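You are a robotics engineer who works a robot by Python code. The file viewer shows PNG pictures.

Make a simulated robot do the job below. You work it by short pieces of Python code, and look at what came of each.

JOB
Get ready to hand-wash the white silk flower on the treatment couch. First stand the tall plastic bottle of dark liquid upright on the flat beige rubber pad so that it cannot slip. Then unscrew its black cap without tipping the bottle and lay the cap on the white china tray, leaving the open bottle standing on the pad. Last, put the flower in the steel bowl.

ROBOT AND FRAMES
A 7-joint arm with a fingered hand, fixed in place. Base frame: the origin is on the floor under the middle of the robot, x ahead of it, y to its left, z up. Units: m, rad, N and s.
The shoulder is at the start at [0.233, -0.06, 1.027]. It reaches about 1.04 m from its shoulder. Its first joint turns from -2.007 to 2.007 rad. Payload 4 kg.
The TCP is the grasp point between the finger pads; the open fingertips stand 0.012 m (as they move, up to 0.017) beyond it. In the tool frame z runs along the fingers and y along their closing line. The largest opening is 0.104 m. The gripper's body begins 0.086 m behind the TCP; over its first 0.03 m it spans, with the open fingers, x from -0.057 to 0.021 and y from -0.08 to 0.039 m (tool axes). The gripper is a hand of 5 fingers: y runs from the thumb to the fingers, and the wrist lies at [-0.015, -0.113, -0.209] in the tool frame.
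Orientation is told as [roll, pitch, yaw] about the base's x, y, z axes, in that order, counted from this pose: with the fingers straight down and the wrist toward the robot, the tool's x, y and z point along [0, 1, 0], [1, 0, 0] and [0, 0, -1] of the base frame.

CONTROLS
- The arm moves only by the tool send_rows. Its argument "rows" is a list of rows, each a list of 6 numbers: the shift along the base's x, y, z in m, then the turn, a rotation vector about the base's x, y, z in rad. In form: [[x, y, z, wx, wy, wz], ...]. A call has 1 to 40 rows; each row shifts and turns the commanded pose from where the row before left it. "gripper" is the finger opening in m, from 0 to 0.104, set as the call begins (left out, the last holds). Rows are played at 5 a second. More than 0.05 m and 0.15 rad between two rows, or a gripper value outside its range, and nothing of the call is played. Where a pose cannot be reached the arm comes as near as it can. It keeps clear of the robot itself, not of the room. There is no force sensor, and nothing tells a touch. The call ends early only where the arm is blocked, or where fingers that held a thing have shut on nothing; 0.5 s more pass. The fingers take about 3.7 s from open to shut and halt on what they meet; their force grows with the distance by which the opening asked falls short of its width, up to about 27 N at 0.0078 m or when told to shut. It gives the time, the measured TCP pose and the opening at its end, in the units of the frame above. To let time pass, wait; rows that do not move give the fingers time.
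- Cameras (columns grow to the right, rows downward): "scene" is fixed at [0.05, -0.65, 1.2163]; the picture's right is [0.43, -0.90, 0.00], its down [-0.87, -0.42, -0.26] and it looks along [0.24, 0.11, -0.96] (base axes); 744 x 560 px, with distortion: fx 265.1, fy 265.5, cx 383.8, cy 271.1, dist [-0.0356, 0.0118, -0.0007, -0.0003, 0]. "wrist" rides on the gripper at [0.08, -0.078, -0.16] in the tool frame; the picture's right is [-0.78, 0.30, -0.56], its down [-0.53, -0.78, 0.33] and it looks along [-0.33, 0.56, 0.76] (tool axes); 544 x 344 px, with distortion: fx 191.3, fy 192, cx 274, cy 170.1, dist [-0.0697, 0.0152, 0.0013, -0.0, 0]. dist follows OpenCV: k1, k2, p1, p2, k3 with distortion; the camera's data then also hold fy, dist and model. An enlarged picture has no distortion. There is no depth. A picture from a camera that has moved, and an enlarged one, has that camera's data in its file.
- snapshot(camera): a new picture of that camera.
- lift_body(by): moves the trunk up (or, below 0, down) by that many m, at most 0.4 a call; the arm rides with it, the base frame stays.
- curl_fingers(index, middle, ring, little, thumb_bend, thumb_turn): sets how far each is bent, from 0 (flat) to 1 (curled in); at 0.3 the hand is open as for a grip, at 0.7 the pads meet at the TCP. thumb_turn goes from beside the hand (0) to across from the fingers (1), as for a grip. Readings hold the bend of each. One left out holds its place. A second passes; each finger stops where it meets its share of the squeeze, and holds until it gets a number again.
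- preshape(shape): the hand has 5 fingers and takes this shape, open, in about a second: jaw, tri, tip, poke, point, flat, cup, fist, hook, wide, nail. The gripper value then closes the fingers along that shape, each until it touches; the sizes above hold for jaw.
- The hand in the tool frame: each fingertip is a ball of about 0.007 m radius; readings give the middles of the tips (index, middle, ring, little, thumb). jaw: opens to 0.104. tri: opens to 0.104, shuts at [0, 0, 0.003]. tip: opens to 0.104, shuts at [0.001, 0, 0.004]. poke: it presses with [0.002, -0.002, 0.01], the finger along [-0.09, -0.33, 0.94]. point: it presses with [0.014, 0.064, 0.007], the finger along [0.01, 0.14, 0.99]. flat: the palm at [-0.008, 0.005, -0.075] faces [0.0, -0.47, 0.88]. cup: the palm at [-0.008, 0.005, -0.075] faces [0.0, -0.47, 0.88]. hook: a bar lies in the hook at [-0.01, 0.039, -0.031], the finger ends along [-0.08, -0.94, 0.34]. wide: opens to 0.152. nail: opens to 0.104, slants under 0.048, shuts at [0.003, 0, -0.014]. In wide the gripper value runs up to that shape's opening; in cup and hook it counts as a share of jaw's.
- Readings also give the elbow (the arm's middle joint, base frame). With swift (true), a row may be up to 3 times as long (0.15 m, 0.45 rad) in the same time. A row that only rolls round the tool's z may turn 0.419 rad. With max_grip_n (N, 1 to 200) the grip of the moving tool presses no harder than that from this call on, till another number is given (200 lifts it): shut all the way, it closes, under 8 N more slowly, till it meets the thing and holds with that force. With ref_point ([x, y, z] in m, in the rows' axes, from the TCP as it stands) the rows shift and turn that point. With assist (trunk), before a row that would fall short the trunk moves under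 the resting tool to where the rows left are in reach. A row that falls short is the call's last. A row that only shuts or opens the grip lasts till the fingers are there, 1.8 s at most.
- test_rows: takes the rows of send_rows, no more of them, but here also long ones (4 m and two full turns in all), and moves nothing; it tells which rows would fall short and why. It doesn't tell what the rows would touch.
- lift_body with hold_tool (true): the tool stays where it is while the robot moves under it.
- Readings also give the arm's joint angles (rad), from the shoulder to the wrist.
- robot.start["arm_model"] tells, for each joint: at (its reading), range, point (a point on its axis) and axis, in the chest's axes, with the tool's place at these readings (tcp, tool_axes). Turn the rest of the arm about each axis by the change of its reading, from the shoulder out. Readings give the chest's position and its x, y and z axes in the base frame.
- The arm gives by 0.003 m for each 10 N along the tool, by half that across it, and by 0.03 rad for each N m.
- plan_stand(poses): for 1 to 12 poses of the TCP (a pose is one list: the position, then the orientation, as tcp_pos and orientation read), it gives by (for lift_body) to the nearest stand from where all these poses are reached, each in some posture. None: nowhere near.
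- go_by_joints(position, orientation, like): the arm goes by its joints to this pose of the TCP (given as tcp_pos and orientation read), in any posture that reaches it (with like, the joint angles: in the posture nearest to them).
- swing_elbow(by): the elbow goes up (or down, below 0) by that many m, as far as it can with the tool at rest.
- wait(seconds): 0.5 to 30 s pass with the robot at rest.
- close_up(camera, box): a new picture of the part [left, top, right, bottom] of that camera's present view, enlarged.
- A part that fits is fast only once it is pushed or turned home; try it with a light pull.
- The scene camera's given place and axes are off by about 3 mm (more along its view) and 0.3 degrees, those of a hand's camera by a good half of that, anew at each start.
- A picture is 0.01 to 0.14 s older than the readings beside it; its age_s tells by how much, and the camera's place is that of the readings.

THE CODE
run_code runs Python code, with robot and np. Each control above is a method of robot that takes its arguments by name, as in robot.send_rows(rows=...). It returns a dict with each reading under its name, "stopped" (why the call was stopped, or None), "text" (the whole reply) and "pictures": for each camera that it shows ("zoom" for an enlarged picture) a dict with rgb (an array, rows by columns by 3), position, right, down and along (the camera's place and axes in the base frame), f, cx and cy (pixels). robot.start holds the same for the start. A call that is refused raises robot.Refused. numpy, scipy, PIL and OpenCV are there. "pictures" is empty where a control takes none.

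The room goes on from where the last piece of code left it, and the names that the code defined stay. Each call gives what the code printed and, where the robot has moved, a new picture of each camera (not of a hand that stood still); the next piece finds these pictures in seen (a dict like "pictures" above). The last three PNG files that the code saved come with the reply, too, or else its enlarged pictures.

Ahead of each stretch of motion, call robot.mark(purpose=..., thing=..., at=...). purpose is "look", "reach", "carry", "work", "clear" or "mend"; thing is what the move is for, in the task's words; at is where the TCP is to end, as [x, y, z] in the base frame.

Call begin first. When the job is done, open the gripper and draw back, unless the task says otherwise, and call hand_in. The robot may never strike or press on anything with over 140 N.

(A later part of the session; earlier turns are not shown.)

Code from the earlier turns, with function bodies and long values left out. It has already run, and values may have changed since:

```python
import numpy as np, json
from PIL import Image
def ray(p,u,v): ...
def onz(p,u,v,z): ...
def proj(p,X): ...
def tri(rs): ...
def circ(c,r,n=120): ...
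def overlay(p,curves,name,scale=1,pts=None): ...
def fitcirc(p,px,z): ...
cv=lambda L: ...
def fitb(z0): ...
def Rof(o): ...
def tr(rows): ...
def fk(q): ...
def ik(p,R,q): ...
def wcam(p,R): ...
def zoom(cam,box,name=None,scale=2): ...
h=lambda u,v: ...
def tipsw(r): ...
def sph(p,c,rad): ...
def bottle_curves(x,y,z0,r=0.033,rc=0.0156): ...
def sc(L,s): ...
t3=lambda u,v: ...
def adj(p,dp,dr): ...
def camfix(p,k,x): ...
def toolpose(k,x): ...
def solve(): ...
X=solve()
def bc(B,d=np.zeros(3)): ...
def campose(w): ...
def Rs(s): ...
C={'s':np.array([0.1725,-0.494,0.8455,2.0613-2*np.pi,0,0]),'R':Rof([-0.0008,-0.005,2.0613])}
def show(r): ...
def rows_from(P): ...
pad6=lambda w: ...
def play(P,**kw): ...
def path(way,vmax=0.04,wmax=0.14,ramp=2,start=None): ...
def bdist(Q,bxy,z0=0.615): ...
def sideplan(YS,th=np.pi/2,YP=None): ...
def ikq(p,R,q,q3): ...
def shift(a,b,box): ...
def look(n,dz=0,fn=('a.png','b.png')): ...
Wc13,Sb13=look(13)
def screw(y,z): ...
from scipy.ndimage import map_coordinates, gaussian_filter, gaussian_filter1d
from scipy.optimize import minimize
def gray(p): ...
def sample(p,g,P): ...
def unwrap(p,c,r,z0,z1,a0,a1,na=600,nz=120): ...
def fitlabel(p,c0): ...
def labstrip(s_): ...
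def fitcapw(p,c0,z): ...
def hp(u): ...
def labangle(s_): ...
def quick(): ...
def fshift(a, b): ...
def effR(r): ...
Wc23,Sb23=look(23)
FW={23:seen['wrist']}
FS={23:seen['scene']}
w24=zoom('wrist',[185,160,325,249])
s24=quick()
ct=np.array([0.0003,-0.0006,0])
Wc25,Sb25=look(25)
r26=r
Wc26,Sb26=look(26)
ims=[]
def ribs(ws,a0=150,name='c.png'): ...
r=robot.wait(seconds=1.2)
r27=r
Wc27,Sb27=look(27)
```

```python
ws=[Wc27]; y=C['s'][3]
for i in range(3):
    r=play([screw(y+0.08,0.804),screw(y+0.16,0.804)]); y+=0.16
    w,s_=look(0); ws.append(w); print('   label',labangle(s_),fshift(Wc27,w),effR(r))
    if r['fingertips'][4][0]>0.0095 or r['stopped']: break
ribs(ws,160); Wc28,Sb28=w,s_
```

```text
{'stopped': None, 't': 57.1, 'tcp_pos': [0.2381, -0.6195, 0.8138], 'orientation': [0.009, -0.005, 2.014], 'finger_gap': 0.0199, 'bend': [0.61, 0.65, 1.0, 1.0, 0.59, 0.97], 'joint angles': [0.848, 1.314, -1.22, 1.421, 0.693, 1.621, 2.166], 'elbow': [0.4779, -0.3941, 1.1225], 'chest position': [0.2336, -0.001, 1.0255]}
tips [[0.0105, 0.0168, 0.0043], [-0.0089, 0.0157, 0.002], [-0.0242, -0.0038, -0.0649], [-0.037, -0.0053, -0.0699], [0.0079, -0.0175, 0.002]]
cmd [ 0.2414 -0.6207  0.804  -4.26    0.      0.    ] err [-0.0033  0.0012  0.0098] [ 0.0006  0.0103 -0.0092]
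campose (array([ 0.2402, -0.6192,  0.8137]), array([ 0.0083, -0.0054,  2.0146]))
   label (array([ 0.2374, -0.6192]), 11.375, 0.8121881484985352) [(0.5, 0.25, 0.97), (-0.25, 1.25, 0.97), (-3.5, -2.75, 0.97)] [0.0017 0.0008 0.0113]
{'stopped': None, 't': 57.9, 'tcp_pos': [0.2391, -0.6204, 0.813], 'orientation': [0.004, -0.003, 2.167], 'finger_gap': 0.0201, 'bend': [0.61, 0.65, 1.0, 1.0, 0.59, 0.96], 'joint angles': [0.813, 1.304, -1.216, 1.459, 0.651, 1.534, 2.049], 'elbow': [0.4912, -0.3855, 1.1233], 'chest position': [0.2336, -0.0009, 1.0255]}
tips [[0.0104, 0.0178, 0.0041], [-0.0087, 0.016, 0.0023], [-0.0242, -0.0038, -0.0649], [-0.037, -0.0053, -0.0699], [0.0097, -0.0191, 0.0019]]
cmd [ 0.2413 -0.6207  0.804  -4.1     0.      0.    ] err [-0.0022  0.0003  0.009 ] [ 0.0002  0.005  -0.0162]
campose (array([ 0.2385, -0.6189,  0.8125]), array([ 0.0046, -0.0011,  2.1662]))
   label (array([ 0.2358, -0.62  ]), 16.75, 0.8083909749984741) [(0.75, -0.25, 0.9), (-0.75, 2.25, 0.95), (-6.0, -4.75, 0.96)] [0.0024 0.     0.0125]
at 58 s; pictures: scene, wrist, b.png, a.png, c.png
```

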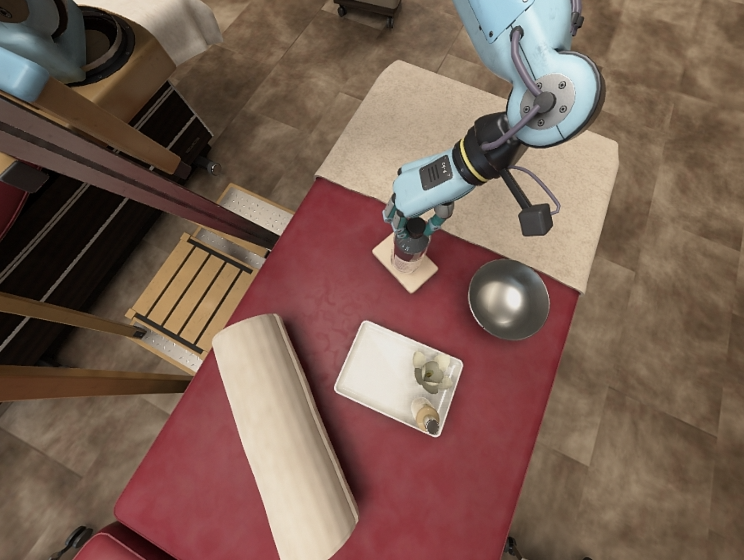

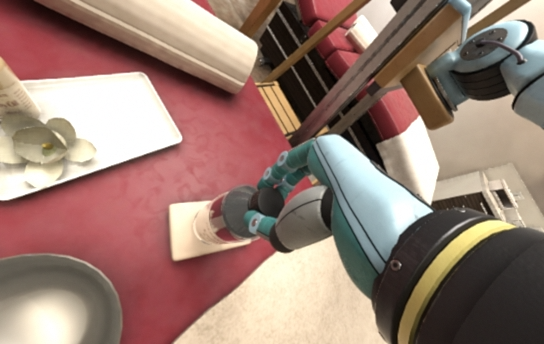

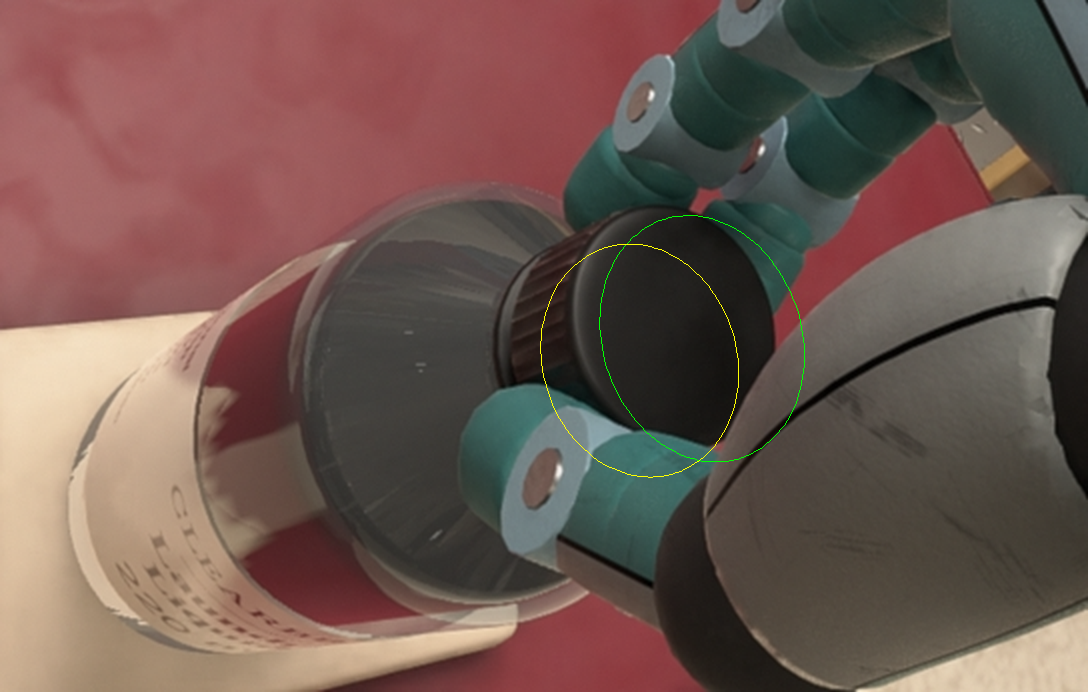

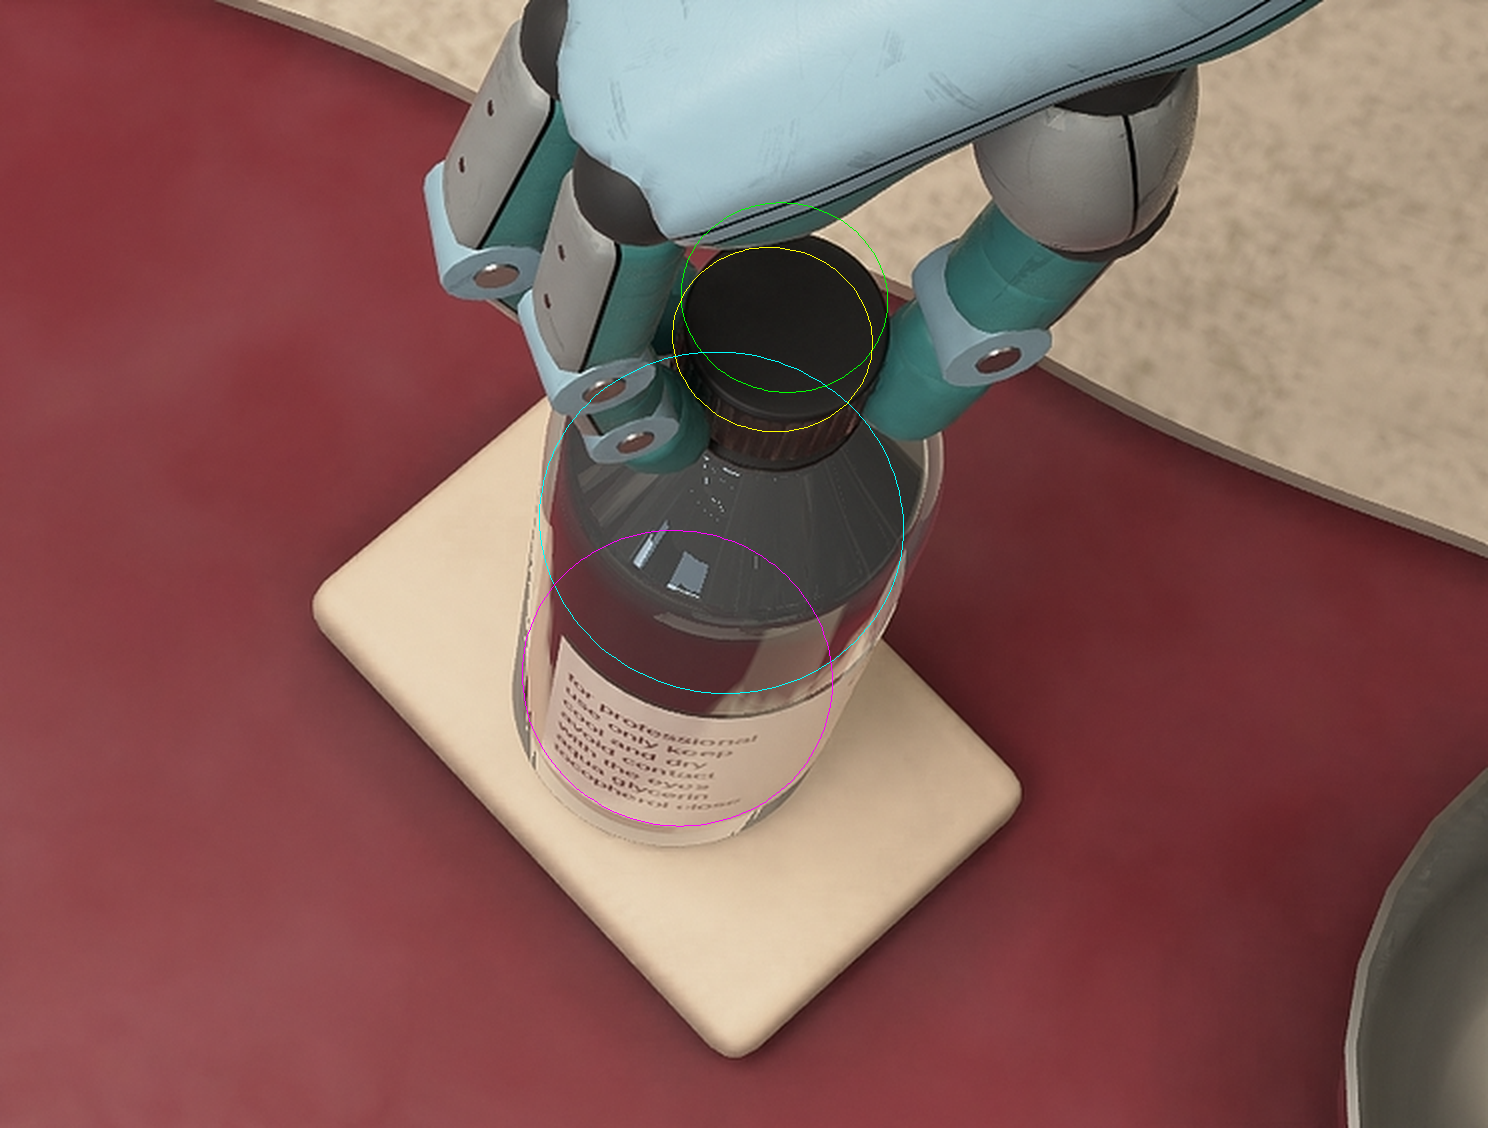

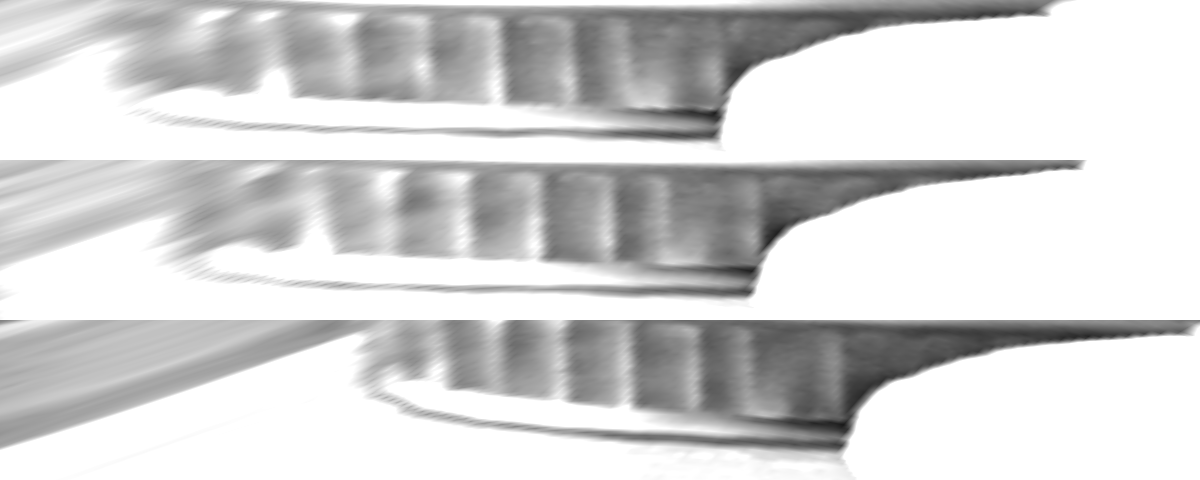

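```python
FW[28]=seen['wrist']; FS[28]=seen['scene']
def capc(w,z=0.8225,rc=0.0157):
    p=camfix(w,0,X); rgb=p['rgb'].astype(float); g=gaussian_filter(rgb.max(2)-rgb.min(2)+0.5*rgb.mean(2),1.0)
    yaw=campose(w)[1][2]; a=yaw+np.radians(np.linspace(-115,35,80)); c0=campose(w)[0][:2]
    def f(c):
        P=lambda r:np.stack([c[0]+r*np.cos(a),c[1]+r*np.sin(a),np.full(80,z)],-1)
        return -np.mean(np.clip(sample(p,g,P(rc+0.0003))-sample(p,g,P(rc-0.0003)),-25,25))
    best=min(((f(c0+np.array([i,j])*0.0003),i,j) for i in range(-24,25) for j in range(-24,25))); c=c0+np.array(best[1:])*0.0003
    return p,minimize(f,c,method='Nelder-Mead',options={'initial_simplex':c+np.array([[0,0],[2e-4,0],[0,2e-4]]),'xatol':1e-5}).x
def ribs(ws,a0=150,name='c.png'):
    ims=[]
    for w in ws:
        p,c=capc(w); print('cap',c,Rof(campose(w)[1]).T@(np.r_[c,0.8225]-campose(w)[0]))
        ims.append(np.clip(unwrap(p,c,0.0157,0.798,0.825,np.radians(a0),np.radians(a0+150),1200,160)*3,0,255))
    Image.fromarray(np.concatenate(ims).astype(np.uint8)).save(name)
ribs([Wc23,w24,Wc25,Wc26]+ws,150)
for s_ in [Sb23,s24,Sb25,Sb26,Sb27,Sb28]: print(labangle(s_))
print(shift(Sb13,Sb28,(140,270,210,340)),shift(Sb13,Sb28,(330,480,400,545)),shift(Sb13,Sb28,(470,360,530,430)))
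```

```text
cap [ 0.2414 -0.6211] [-0.0005 -0.0017 -0.0045]
cap [ 0.242  -0.6203] [-0.0009 -0.0008 -0.0047]
cap [ 0.242  -0.6202] [-0.0002 -0.0013 -0.0082]
cap [ 0.2384 -0.6216] [ 0.0019 -0.001  -0.0093]
cap [ 0.2399 -0.6212] [ 0.0013 -0.0003 -0.0081]
cap [ 0.239  -0.6207] [ 0.0019 -0.0008 -0.0088]
cap [ 0.237  -0.6219] [ 0.0029 -0.0016 -0.01  ]
(array([ 0.2411, -0.6199]), -2.375, 0.9366171360015869)
(array([ 0.2415, -0.6195]), -0.625, 0.9673559665679932)
(array([ 0.2412, -0.6194]), 0.0, 1.0)
(array([ 0.2387, -0.619 ]), 6.625, 0.8311823010444641)
(array([ 0.2386, -0.6191]), 6.75, 0.8274438381195068)
(array([ 0.2358, -0.62  ]), 16.75, 0.8083909749984741)
(0.0, 0.75, 0.9994239807128906) (0.75, 0.25, 0.9994621276855469) (0.5, 0.0, 0.9991919994354248)
at 58 s; pictures: c.png
```

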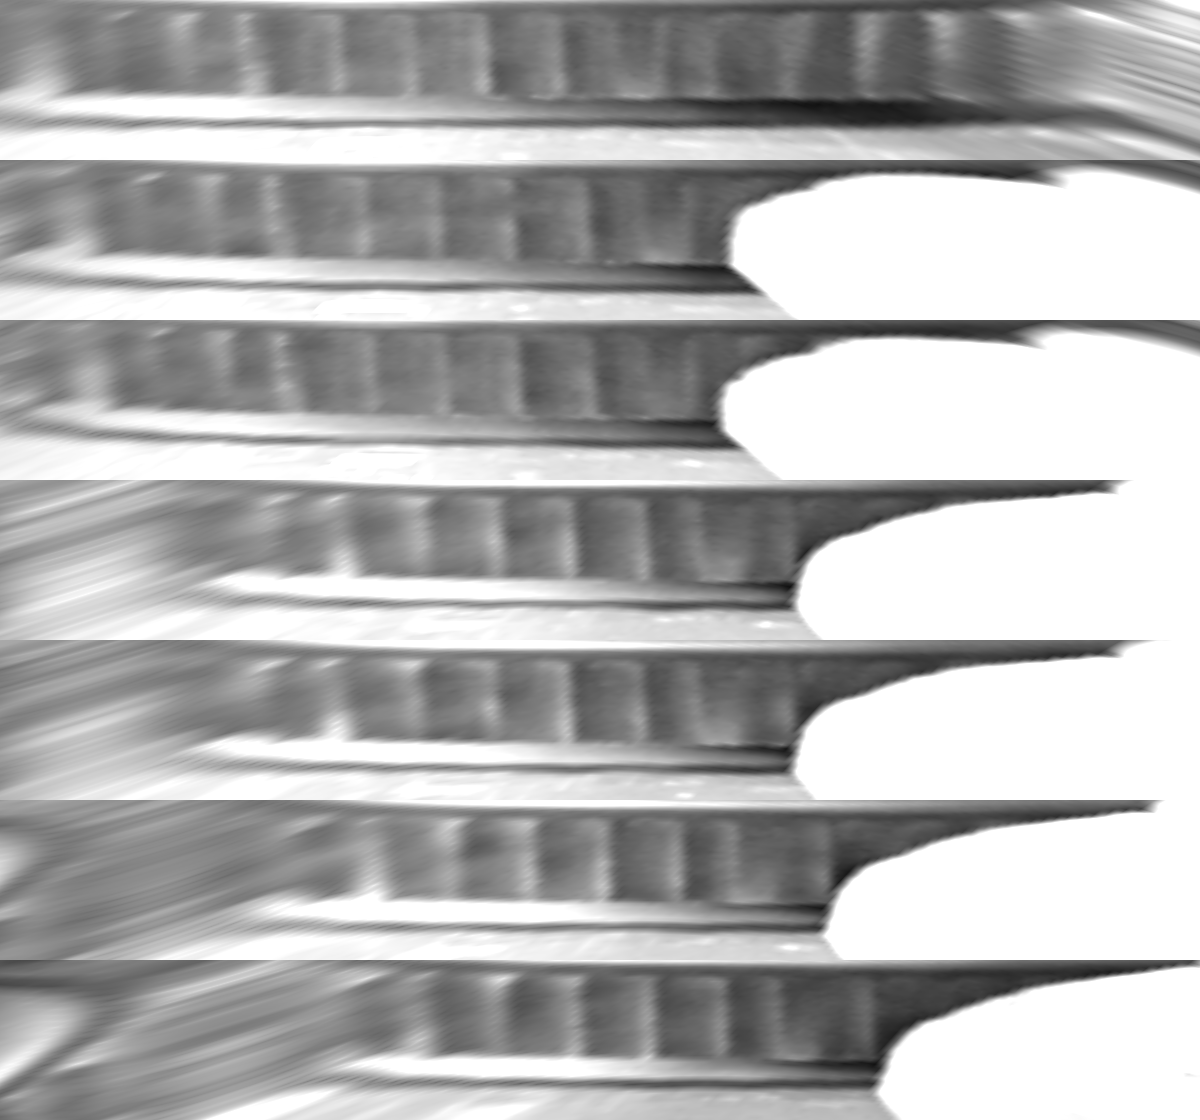

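```python
robot.mark(purpose='mend',thing='black cap (grip anew, higher up)',at=[0.241,-0.620,0.823])
r=play([screw(y_,z) for y_,z in [(-4.15,0.806),(-4.19,0.809),(-4.21,0.8115),(-4.21,0.8135)]])
s_=quick(); print(labangle(s_))
s=C['s'].copy(); cb=labangle(s_)[0]
r=play([s,s,s]+list(path([[cb[0]+0.0007,cb[1]-0.0015,0.8235,-4.85]],ramp=1)),gripper=0.044); r29=r
Wc29,Sb29=look(29); print(labangle(Sb29)); ribs([Wc29])
```

```text
{'stopped': None, 't': 59.1, 'tcp_pos': [0.2393, -0.622, 0.8158], 'orientation': [0.008, -0.003, 2.074], 'finger_gap': 0.0191, 'bend': [0.61, 0.64, 1.0, 1.0, 0.59, 0.98], 'joint angles': [0.836, 1.306, -1.216, 1.433, 0.672, 1.59, 2.124], 'elbow': [0.4822, -0.3903, 1.1256], 'chest position': [0.2338, -0.0016, 1.0254]}
tips [[0.0103, 0.0175, 0.0051], [-0.009, 0.0159, 0.0027], [-0.0242, -0.0038, -0.0649], [-0.037, -0.0053, -0.0699], [0.0069, -0.0191, 0.0026]]
cmd [ 0.2414 -0.6207  0.8135 -4.21    0.      0.    ] err [-0.0021 -0.0013  0.0023] [-0.0012  0.0085  0.0008]
(array([ 0.2368, -0.6206]), 21.0, 0.7198264598846436)
{'stopped': None, 't': 62.6, 'tcp_pos': [0.2365, -0.6228, 0.8229], 'orientation': [0.0, 0.0, 1.434], 'finger_gap': 0.0451, 'bend': [0.53, 0.53, 0.95, 0.96, 0.52, 1.0], 'joint angles': [0.984, 1.307, -1.215, 1.347, 0.902, 1.861, 2.613], 'elbow': [0.4333, -0.4262, 1.1222], 'chest position': [0.2337, -0.0017, 1.0251]}
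tips [[0.009, 0.0287, 0.0038], [-0.0078, 0.0292, 0.0038], [-0.025, -0.0062, -0.0553], [-0.0368, -0.008, -0.0616], [-0.0004, -0.0297, 0.0035]]
cmd [ 0.2375 -0.6221  0.8235 -4.85    0.      0.    ] err [-0.001  -0.0007 -0.0006] [0.     0.     0.0008]
campose (array([ 0.237 , -0.6216,  0.8232]), array([-0.0003, -0.0017,  1.4315]))
(array([ 0.2351, -0.6203]), 20.625, 0.9034568071365356)
cap [ 0.2349 -0.6219] [ 0.002  -0.0006  0.0007]
at 63 s; pictures: scene, wrist, b.png, a.png, c.png
```

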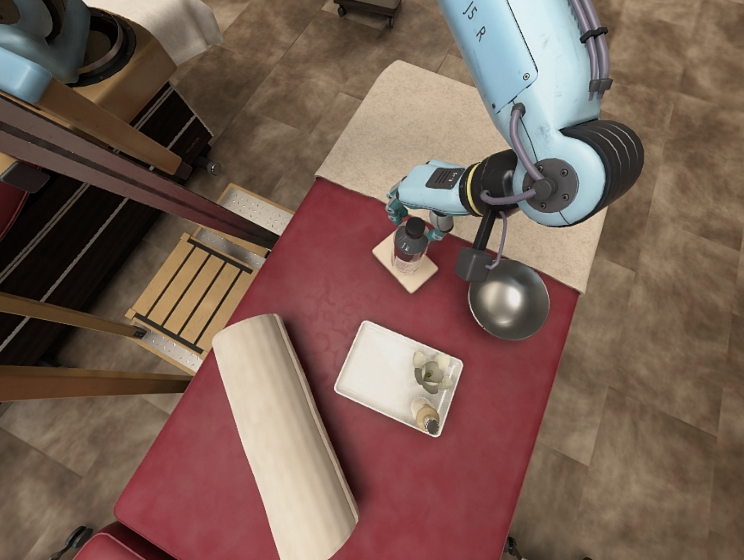

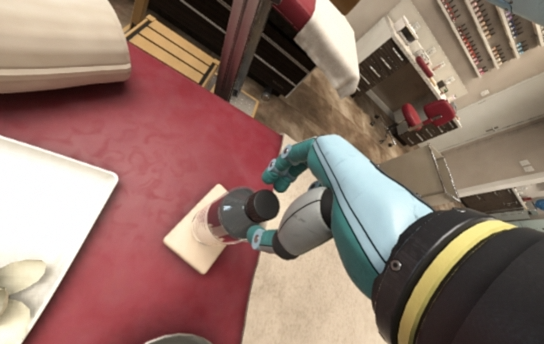

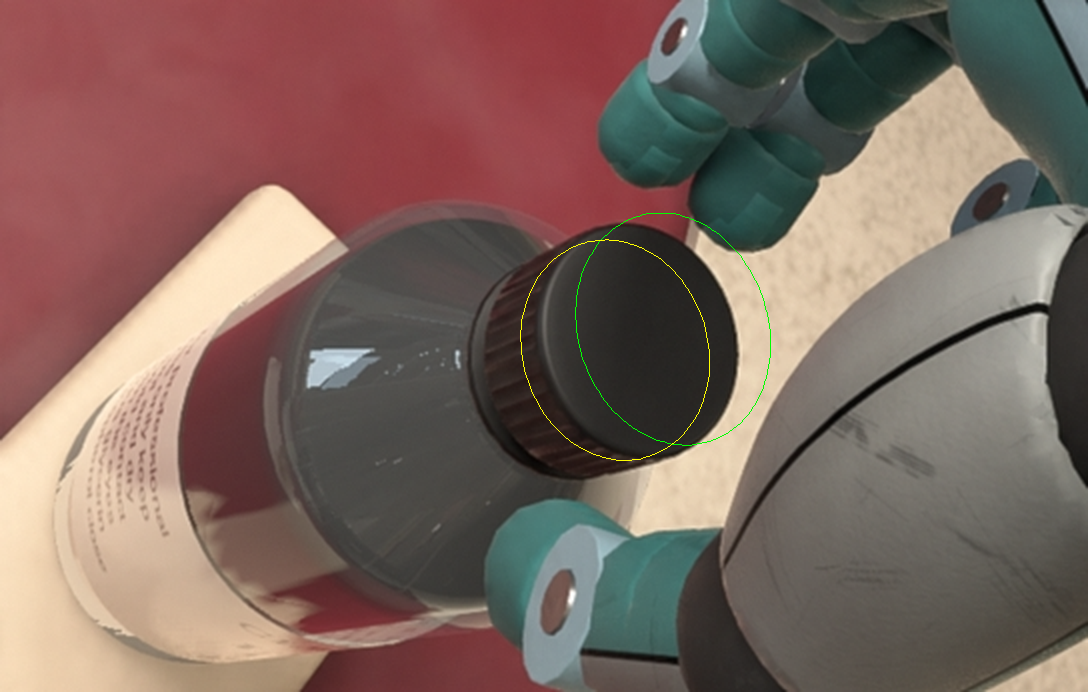

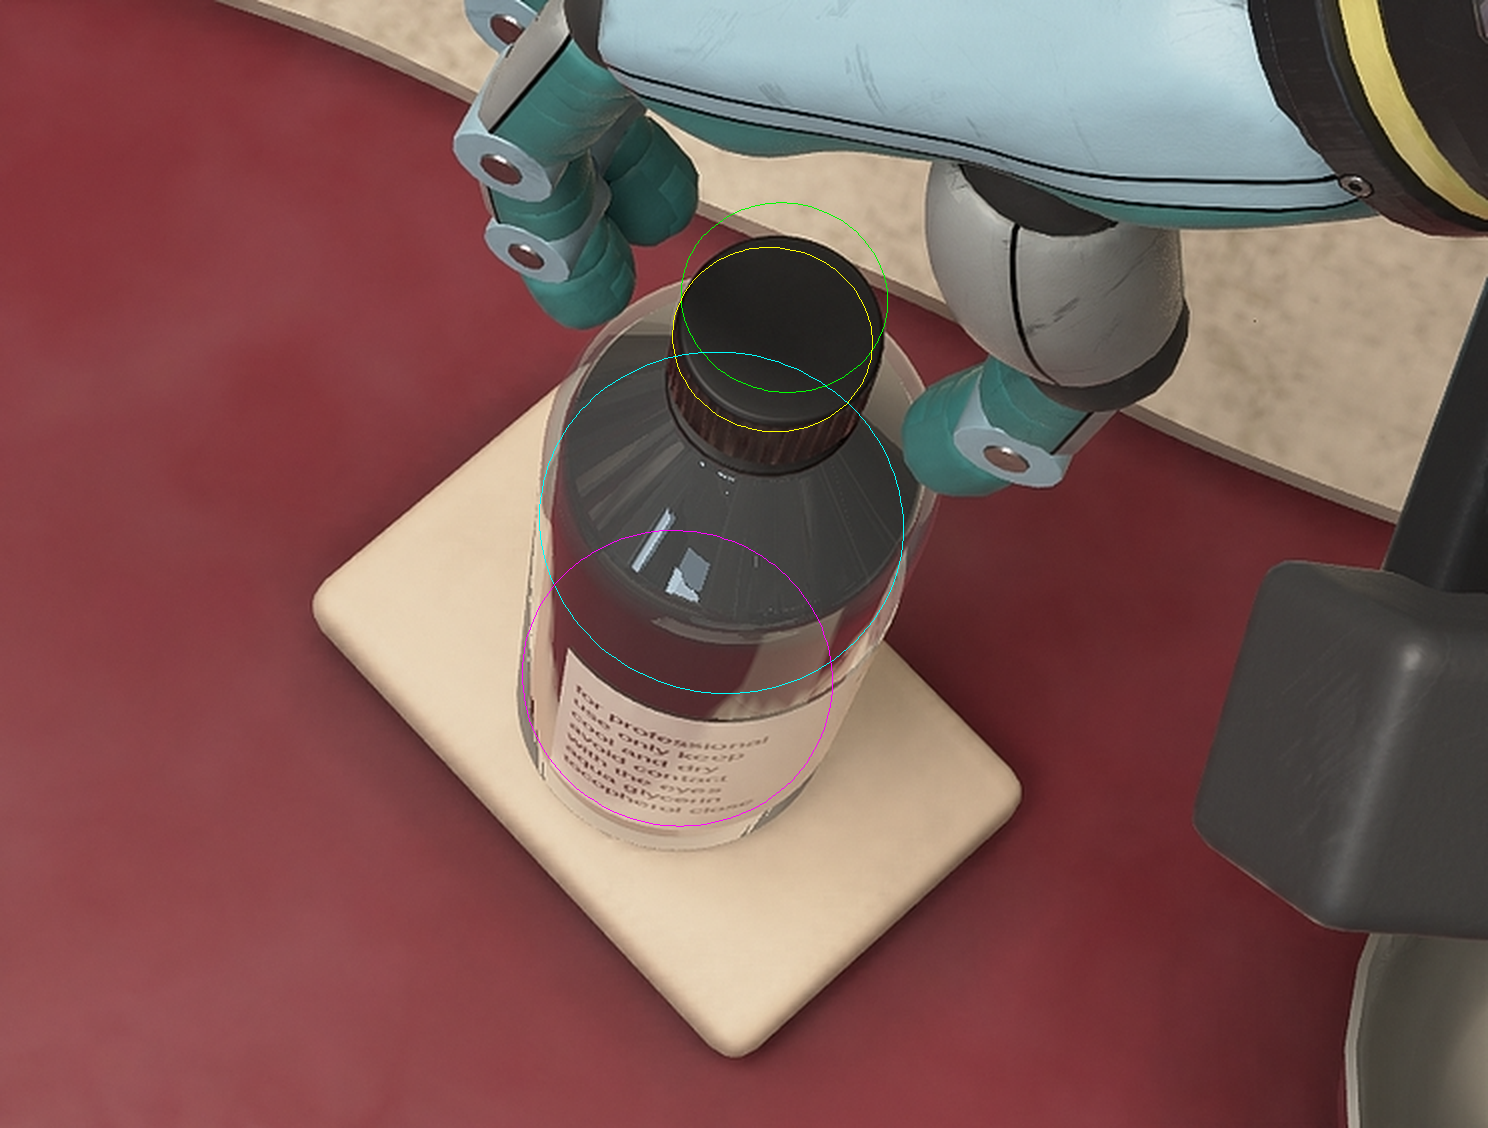

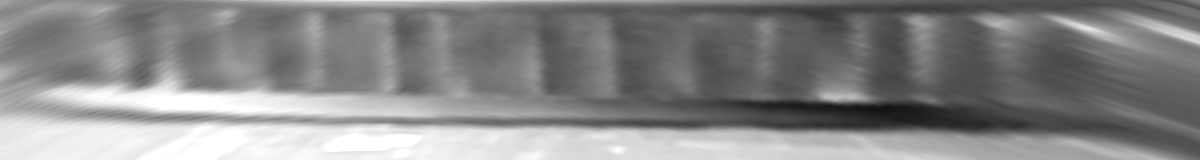

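```python
REF=labstrip(Sb29)[1]
r=play([C['s']],gripper=0.0); w30a=zoom('wrist',[185,160,325,249]); print(effR(r))
r=robot.wait(seconds=1.0); show(r); w30=zoom('wrist',[185,160,325,249]); print(effR(r),fshift(w30a,w30),campose(w30))
robot.mark(purpose='work',thing='black cap (press down and unscrew)',at=[0.237,-0.622,0.822])
ct=np.array([0.002,-0.0005,0]); AX=C['s'][:3]+C['R']@ct
if r['finger_gap']>0.015:
    r=play([screw(-4.85,z) for z in [0.822,0.8205,0.819,0.8175]]); r31=r
Wc31,Sb31=look(31); print(labangle(Sb31),fshift(w30,Wc31),shift(w30,Wc31,(230,125,325,205)),effR(r))
```

```text
{'stopped': None, 't': 64.6, 'tcp_pos': [0.2367, -0.6227, 0.8224], 'orientation': [-0.002, 0.001, 1.434], 'finger_gap': 0.0218, 'bend': [0.61, 0.63, 0.99, 1.0, 0.6, 1.0], 'joint angles': [0.983, 1.307, -1.213, 1.349, 0.904, 1.859, 2.611], 'elbow': [0.4333, -0.4262, 1.1222], 'chest position': [0.2337, -0.0017, 1.0251]}
tips [[0.0085, 0.0191, 0.0041], [-0.0086, 0.0154, 0.0045], [-0.0256, -0.0066, -0.0624], [-0.0358, -0.0075, -0.0675], [0.0, -0.0193, 0.0026]]
cmd [ 0.2375 -0.6221  0.8235 -4.85    0.      0.    ] err [-0.0008 -0.0006 -0.0011] [-0.0013 -0.0018  0.0008]
[0.0036 0.0006 0.0122]
{'stopped': None, 't': 65.6, 'tcp_pos': [0.2367, -0.6229, 0.8236], 'orientation': [-0.003, -0.001, 1.431], 'finger_gap': 0.0203, 'bend': [0.61, 0.63, 1.0, 1.0, 0.6, 1.0], 'joint angles': [0.984, 1.307, -1.213, 1.349, 0.904, 1.859, 2.611], 'elbow': [0.4333, -0.4262, 1.1222], 'chest position': [0.2337, -0.0017, 1.0251]}
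tips [[0.009, 0.0195, 0.0037], [-0.0077, 0.0162, 0.0045], [-0.0253, -0.0055, -0.0652], [-0.036, -0.0065, -0.07], [0.0, -0.0193, 0.0026]]
cmd [ 0.2375 -0.6221  0.8235 -4.85    0.      0.    ] err [-0.0008 -0.0008  0.0001] [ 0.0006 -0.0031 -0.0022]
[0.004  0.0007 0.0124] [(-2.25, -0.5, 0.99), (-1.75, -0.75, 0.94), (-0.75, -3.0, 0.99)] (array([ 0.2377, -0.6225,  0.8228]), array([-0.0035, -0.0004,  1.4285]))
{'stopped': None, 't': 66.7, 'tcp_pos': [0.2366, -0.6232, 0.8216], 'orientation': [-0.002, 0.0, 1.433], 'finger_gap': 0.0207, 'bend': [0.62, 0.64, 1.0, 1.0, 0.6, 1.0], 'joint angles': [0.984, 1.309, -1.211, 1.349, 0.906, 1.855, 2.613], 'elbow': [0.432, -0.4255, 1.1241], 'chest position': [0.2336, -0.0014, 1.0252]}
tips [[0.009, 0.0185, 0.0029], [-0.0101, 0.0153, 0.0037], [-0.0248, -0.0041, -0.0662], [-0.036, -0.0065, -0.07], [0.0, -0.0193, 0.0026]]
cmd [ 0.2375 -0.6221  0.8175 -4.85    0.      0.    ] err [-0.0009 -0.0011  0.0041] [-0.0003 -0.002  -0.0002]
campose (array([ 0.2364, -0.6219,  0.823 ]), array([-0.0014,  0.0008,  1.4307]))
(array([ 0.2339, -0.6206]), -2.5, 0.9465612173080444) [(0.5, -0.75, 0.99), (5.0, 5.25, 0.63), (0.25, -0.5, 0.99)] (2.75, -0.5, 0.9717292785644531) [0.0022 0.0007 0.0121]
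at 67 s; pictures: scene, wrist, b.png, a.png
```

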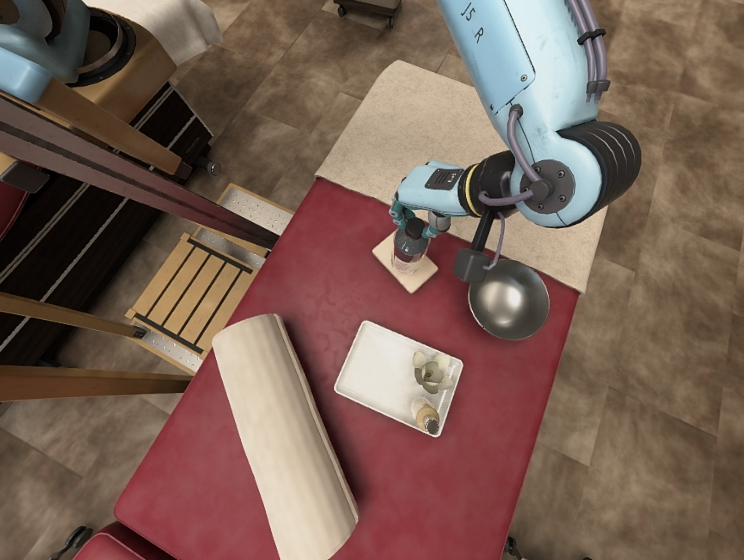

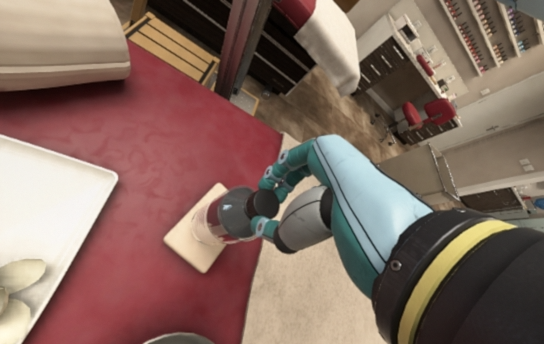

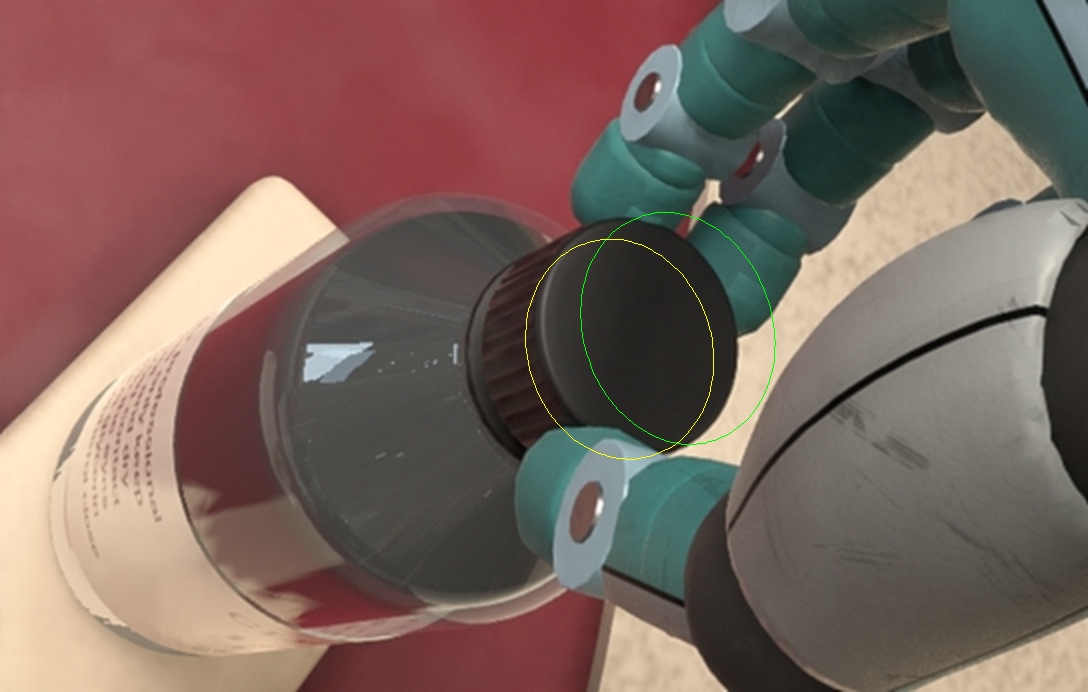

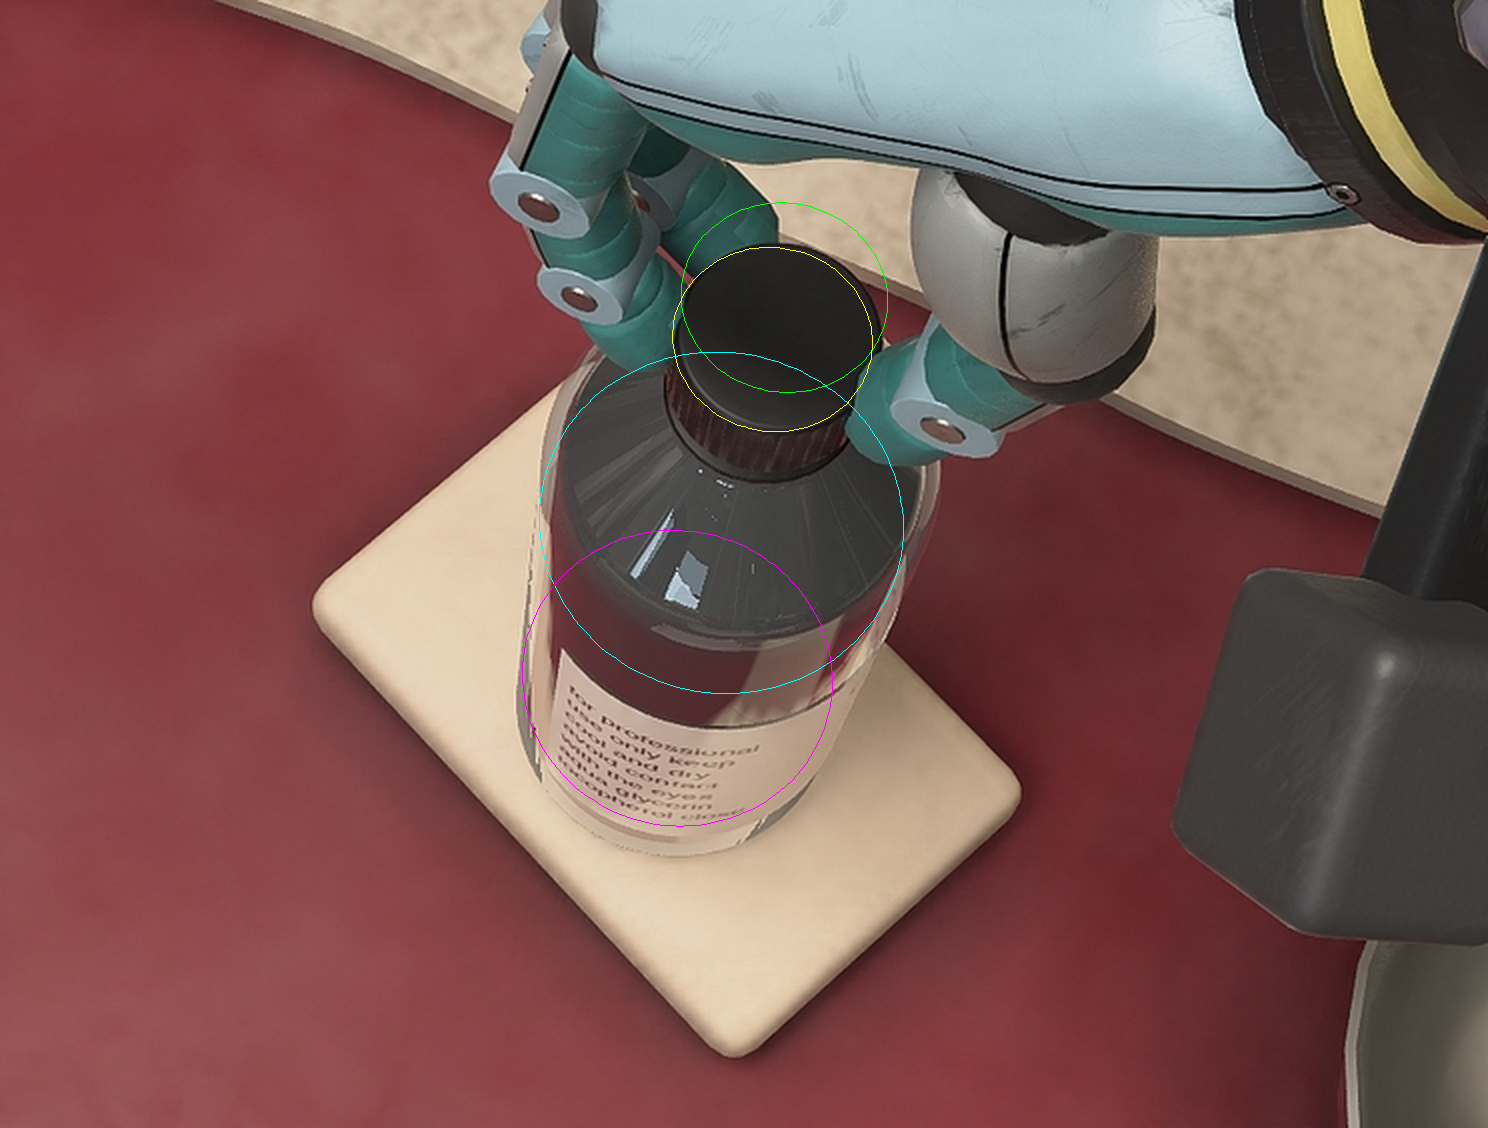

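```python
def step(P):
    r=play(P); w,s_=look(0); la=labangle(s_); p,c=capc(w); cp=campose(w)
    print('   label',la,'cap in tool',Rof(cp[1]).T@(np.r_[c,0.8225]-cp[0]),fshift(Wc31,w)); return r,w,s_,la
def scr(y,z,dx=0,dy=0):
    s=screw(y,z); s[0]+=dx; s[1]+=dy; return s
ws=[Wc31]
r,w,s_,la=step([scr(-4.85,0.8155),scr(-4.84,0.8135),scr(-4.78,0.812,0.0004),scr(-4.67,0.8115,0.001),scr(-4.55,0.8115,0.0018),scr(-4.45,0.8115,0.0025)]); ws.append(w)
if r['fingertips'][4][0]<0.009 and r['tcp_pos'][2]>0.817:
    r,w,s_,la=step([scr(-4.38,0.811,0.003),scr(-4.31,0.811,0.0036)]); ws.append(w)
ribs(ws)
```

```text
{'stopped': None, 't': 68.4, 'tcp_pos': [0.2387, -0.6219, 0.8195], 'orientation': [0.005, -0.003, 1.826], 'finger_gap': 0.0215, 'bend': [0.6, 0.67, 1.0, 1.0, 0.6, 0.97], 'joint angles': [0.895, 1.316, -1.227, 1.381, 0.756, 1.724, 2.304], 'elbow': [0.4657, -0.4082, 1.1194], 'chest position': [0.233, 0.0001, 1.026]}
tips [[0.0083, 0.0202, 0.003], [-0.0096, 0.0136, 0.003], [-0.0248, -0.0041, -0.0662], [-0.036, -0.0065, -0.07], [0.0084, -0.0195, 0.0023]]
cmd [ 0.2397 -0.6214  0.8115 -4.45    0.      0.    ] err [-0.001  -0.0005  0.008 ] [ 0.0016  0.0056 -0.0072]
campose (array([ 0.2388, -0.6207,  0.8205]), array([ 0.0069, -0.001 ,  1.8245]))
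   label (array([ 0.2328, -0.6202]), 0.5, 0.9495751261711121) cap in tool [ 0.0053  0.0007 -0.002 ] [(3.25, -5.0, 0.95), (1.0, 6.25, 0.83), (-18.0, -14.5, 0.84)]
{'stopped': None, 't': 69.2, 'tcp_pos': [0.2372, -0.6205, 0.8196], 'orientation': [0.003, -0.001, 1.96], 'finger_gap': 0.0216, 'bend': [0.6, 0.67, 1.0, 1.0, 0.6, 0.96], 'joint angles': [0.864, 1.309, -1.227, 1.408, 0.71, 1.658, 2.199], 'elbow': [0.4726, -0.3995, 1.1217], 'chest position': [0.2329, 0.0001, 1.026]}
tips [[0.0089, 0.0208, 0.0034], [-0.0097, 0.0128, 0.0025], [-0.0248, -0.0041, -0.0662], [-0.036, -0.0065, -0.07], [0.0095, -0.0174, 0.0028]]
cmd [ 0.2407 -0.6211  0.811  -4.31    0.      0.    ] err [-0.0035  0.0006  0.0086] [-0.0002  0.0032 -0.0132]
campose (array([ 0.2385, -0.6206,  0.8203]), array([ 0.0042, -0.0004,  1.9598]))
   label (array([ 0.2321, -0.6202]), 3.25, 0.9505387544631958) cap in tool [ 0.0059  0.0012 -0.0022] [(3.5, -6.0, 0.91), (1.0, 7.5, 0.83), (-21.5, -18.75, 0.8)]
cap [ 0.2346 -0.6216] [0.0018 0.0001 0.0005]
cap [ 0.2334 -0.6213] [ 0.0053  0.0007 -0.002 ]
cap [ 0.2326 -0.6217] [ 0.0059  0.0012 -0.0022]
at 69 s; pictures: scene, wrist, b.png, a.png, c.png
```

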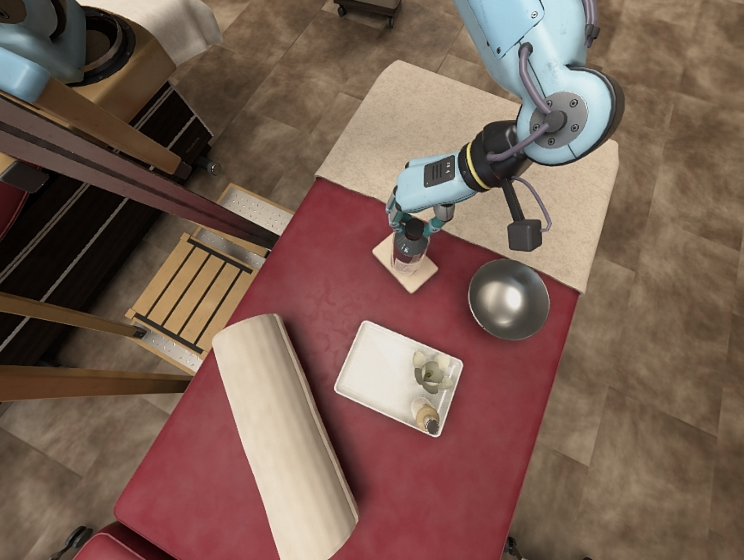

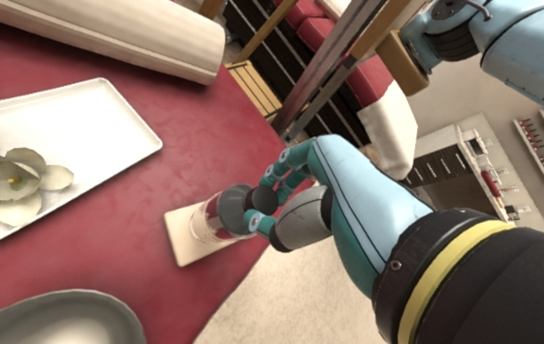

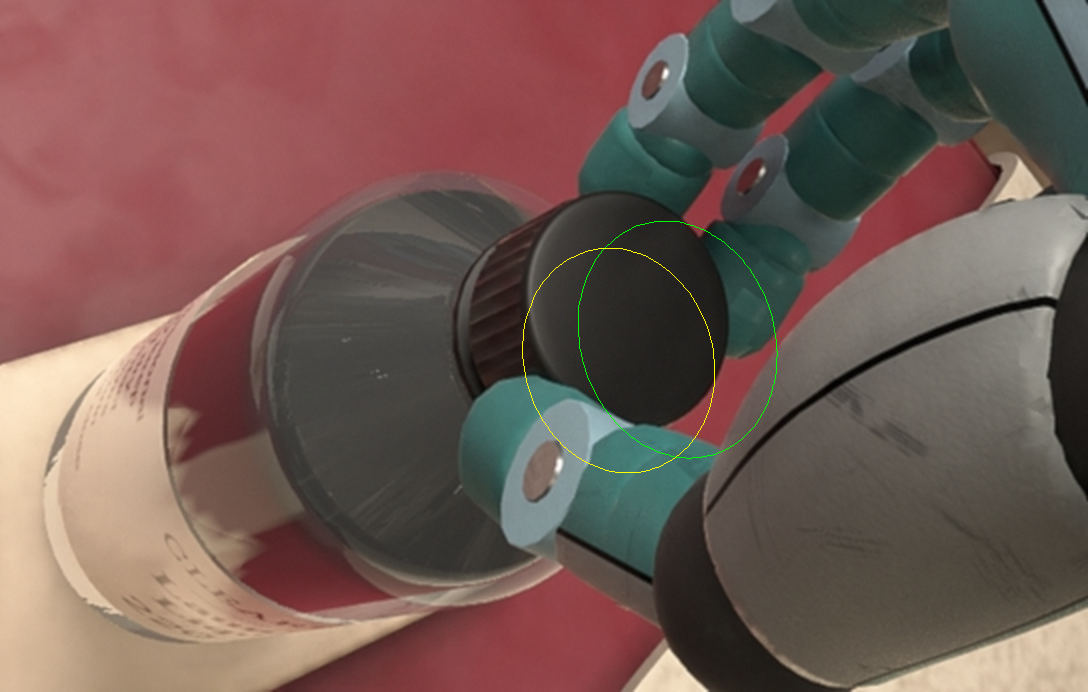

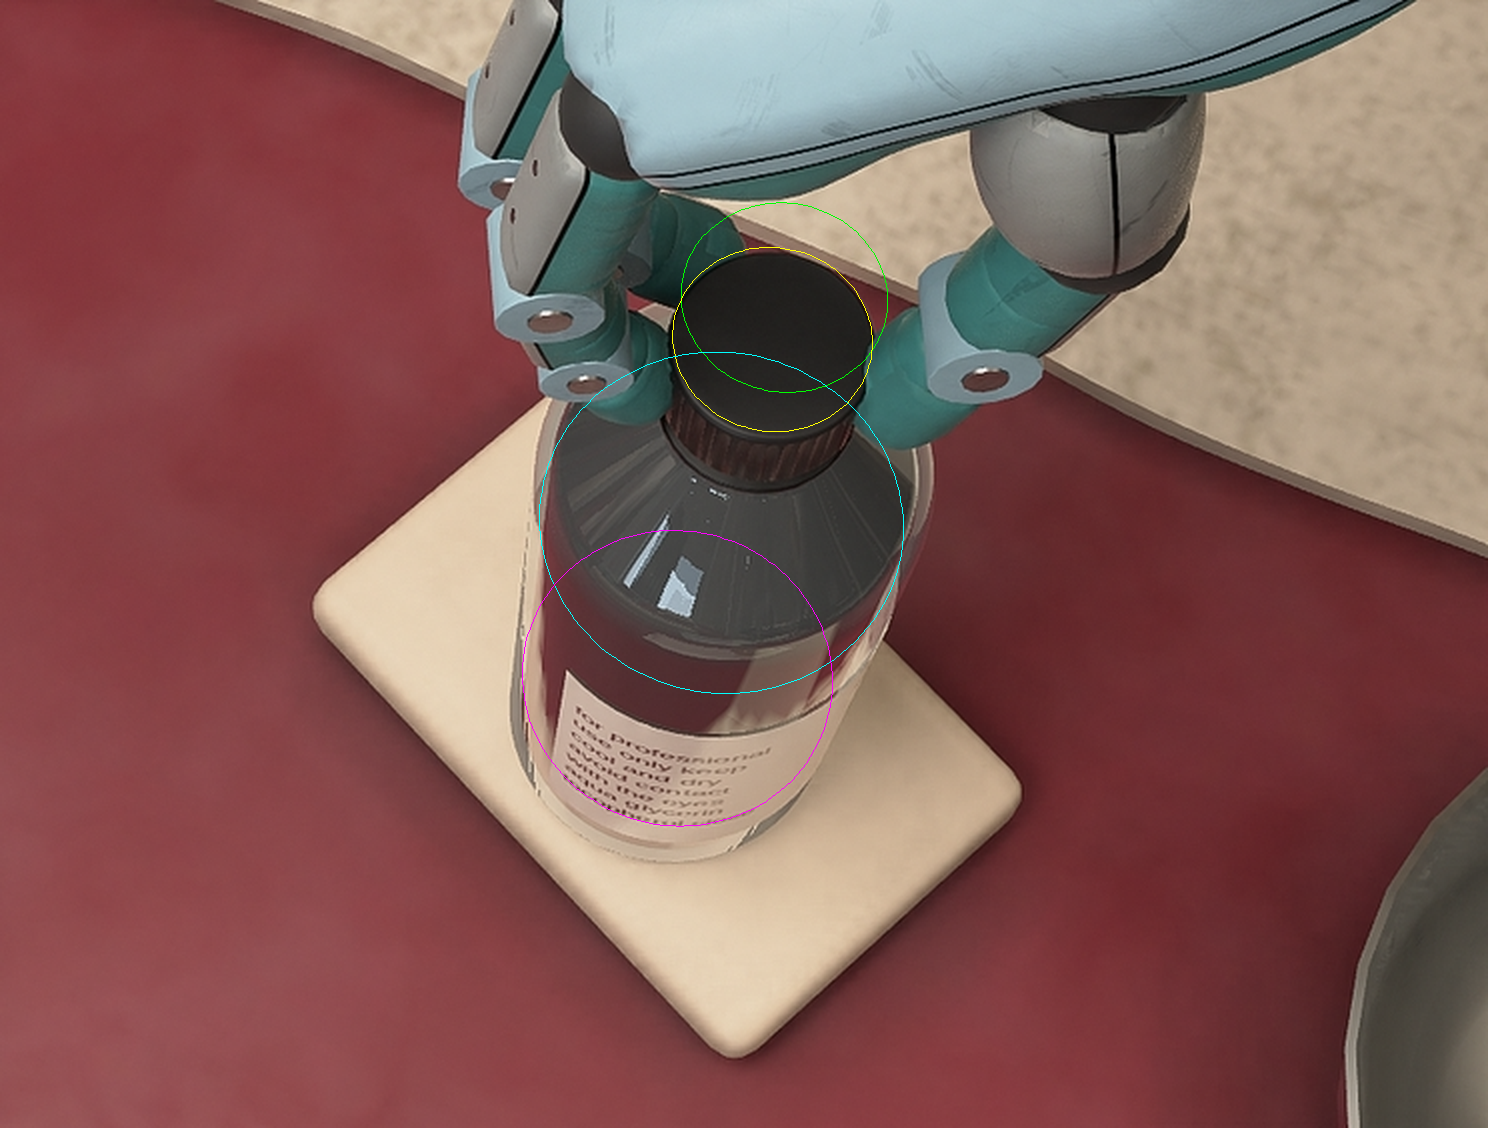

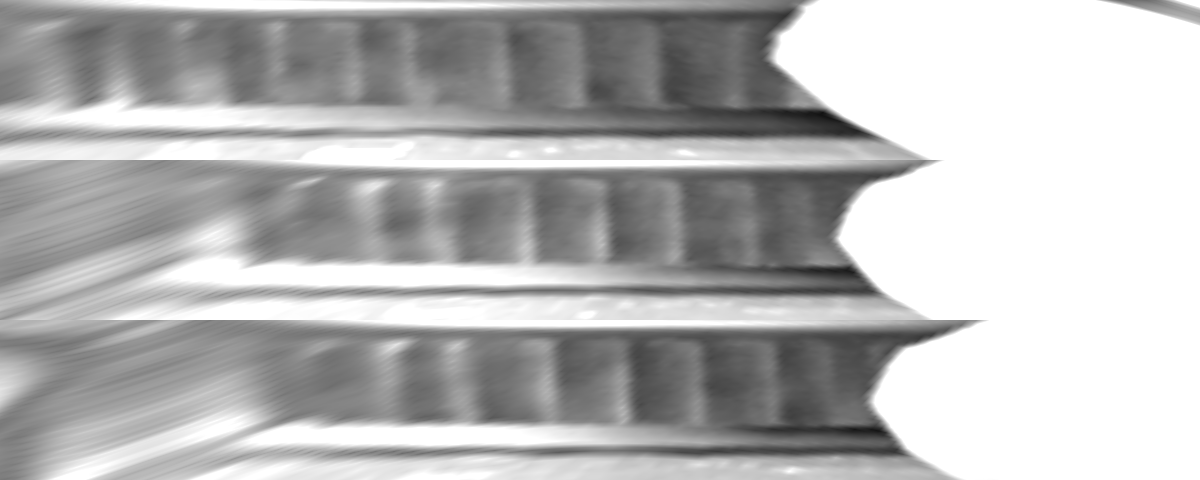

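```python
ws=[w]; y=-4.31; dx=0.0036; dy=0.0; z=0.811
for i in range(3):
    zz=max(z-0.001,0.809)
    r,w,s_,la=step([scr(y+0.06,zz,dx+0.0007,dy+0.0003),scr(y+0.12,zz,dx+0.0014,dy+0.0006)]); ws.append(w)
    y+=0.12;dx+=0.0014;dy+=0.0006;z=zz
    if r['fingertips'][4][0]>0.0118 or r['tcp_pos'][2]<0.8165 or r['stopped'] or r['fingertips'][4][0]<0.006: break
ribs(ws)
```

```text
{'stopped': None, 't': 70.1, 'tcp_pos': [0.2372, -0.6202, 0.8192], 'orientation': [0.005, -0.002, 2.085], 'finger_gap': 0.0216, 'bend': [0.6, 0.68, 1.0, 1.0, 0.6, 0.95], 'joint angles': [0.831, 1.304, -1.225, 1.438, 0.67, 1.59, 2.107], 'elbow': [0.4834, -0.389, 1.1248], 'chest position': [0.2328, 0.0001, 1.026]}
tips [[0.0089, 0.0208, 0.0034], [-0.0102, 0.0104, 0.0018], [-0.0248, -0.0041, -0.0662], [-0.036, -0.0065, -0.07], [0.0121, -0.0183, 0.0021]]
cmd [ 0.2419 -0.6203  0.81   -4.19    0.      0.    ] err [-0.0047  0.0001  0.0092] [-0.0007  0.0053 -0.0082]
campose (array([ 0.2401, -0.6195,  0.8209]), array([ 0.0036, -0.0003,  2.0832]))
   label (array([ 0.2314, -0.6212]), 6.75, 0.9345236420631409) cap in tool [ 0.0062  0.0021 -0.0015] [(4.25, -6.5, 0.84), (0.25, 8.75, 0.86), (-25.0, -20.0, 0.72)]
cap [ 0.2326 -0.6217] [ 0.0059  0.0012 -0.0022]
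cap [ 0.2337 -0.6207] [ 0.0062  0.0021 -0.0015]
at 70 s; pictures: scene, wrist, b.png, a.png, c.png
```

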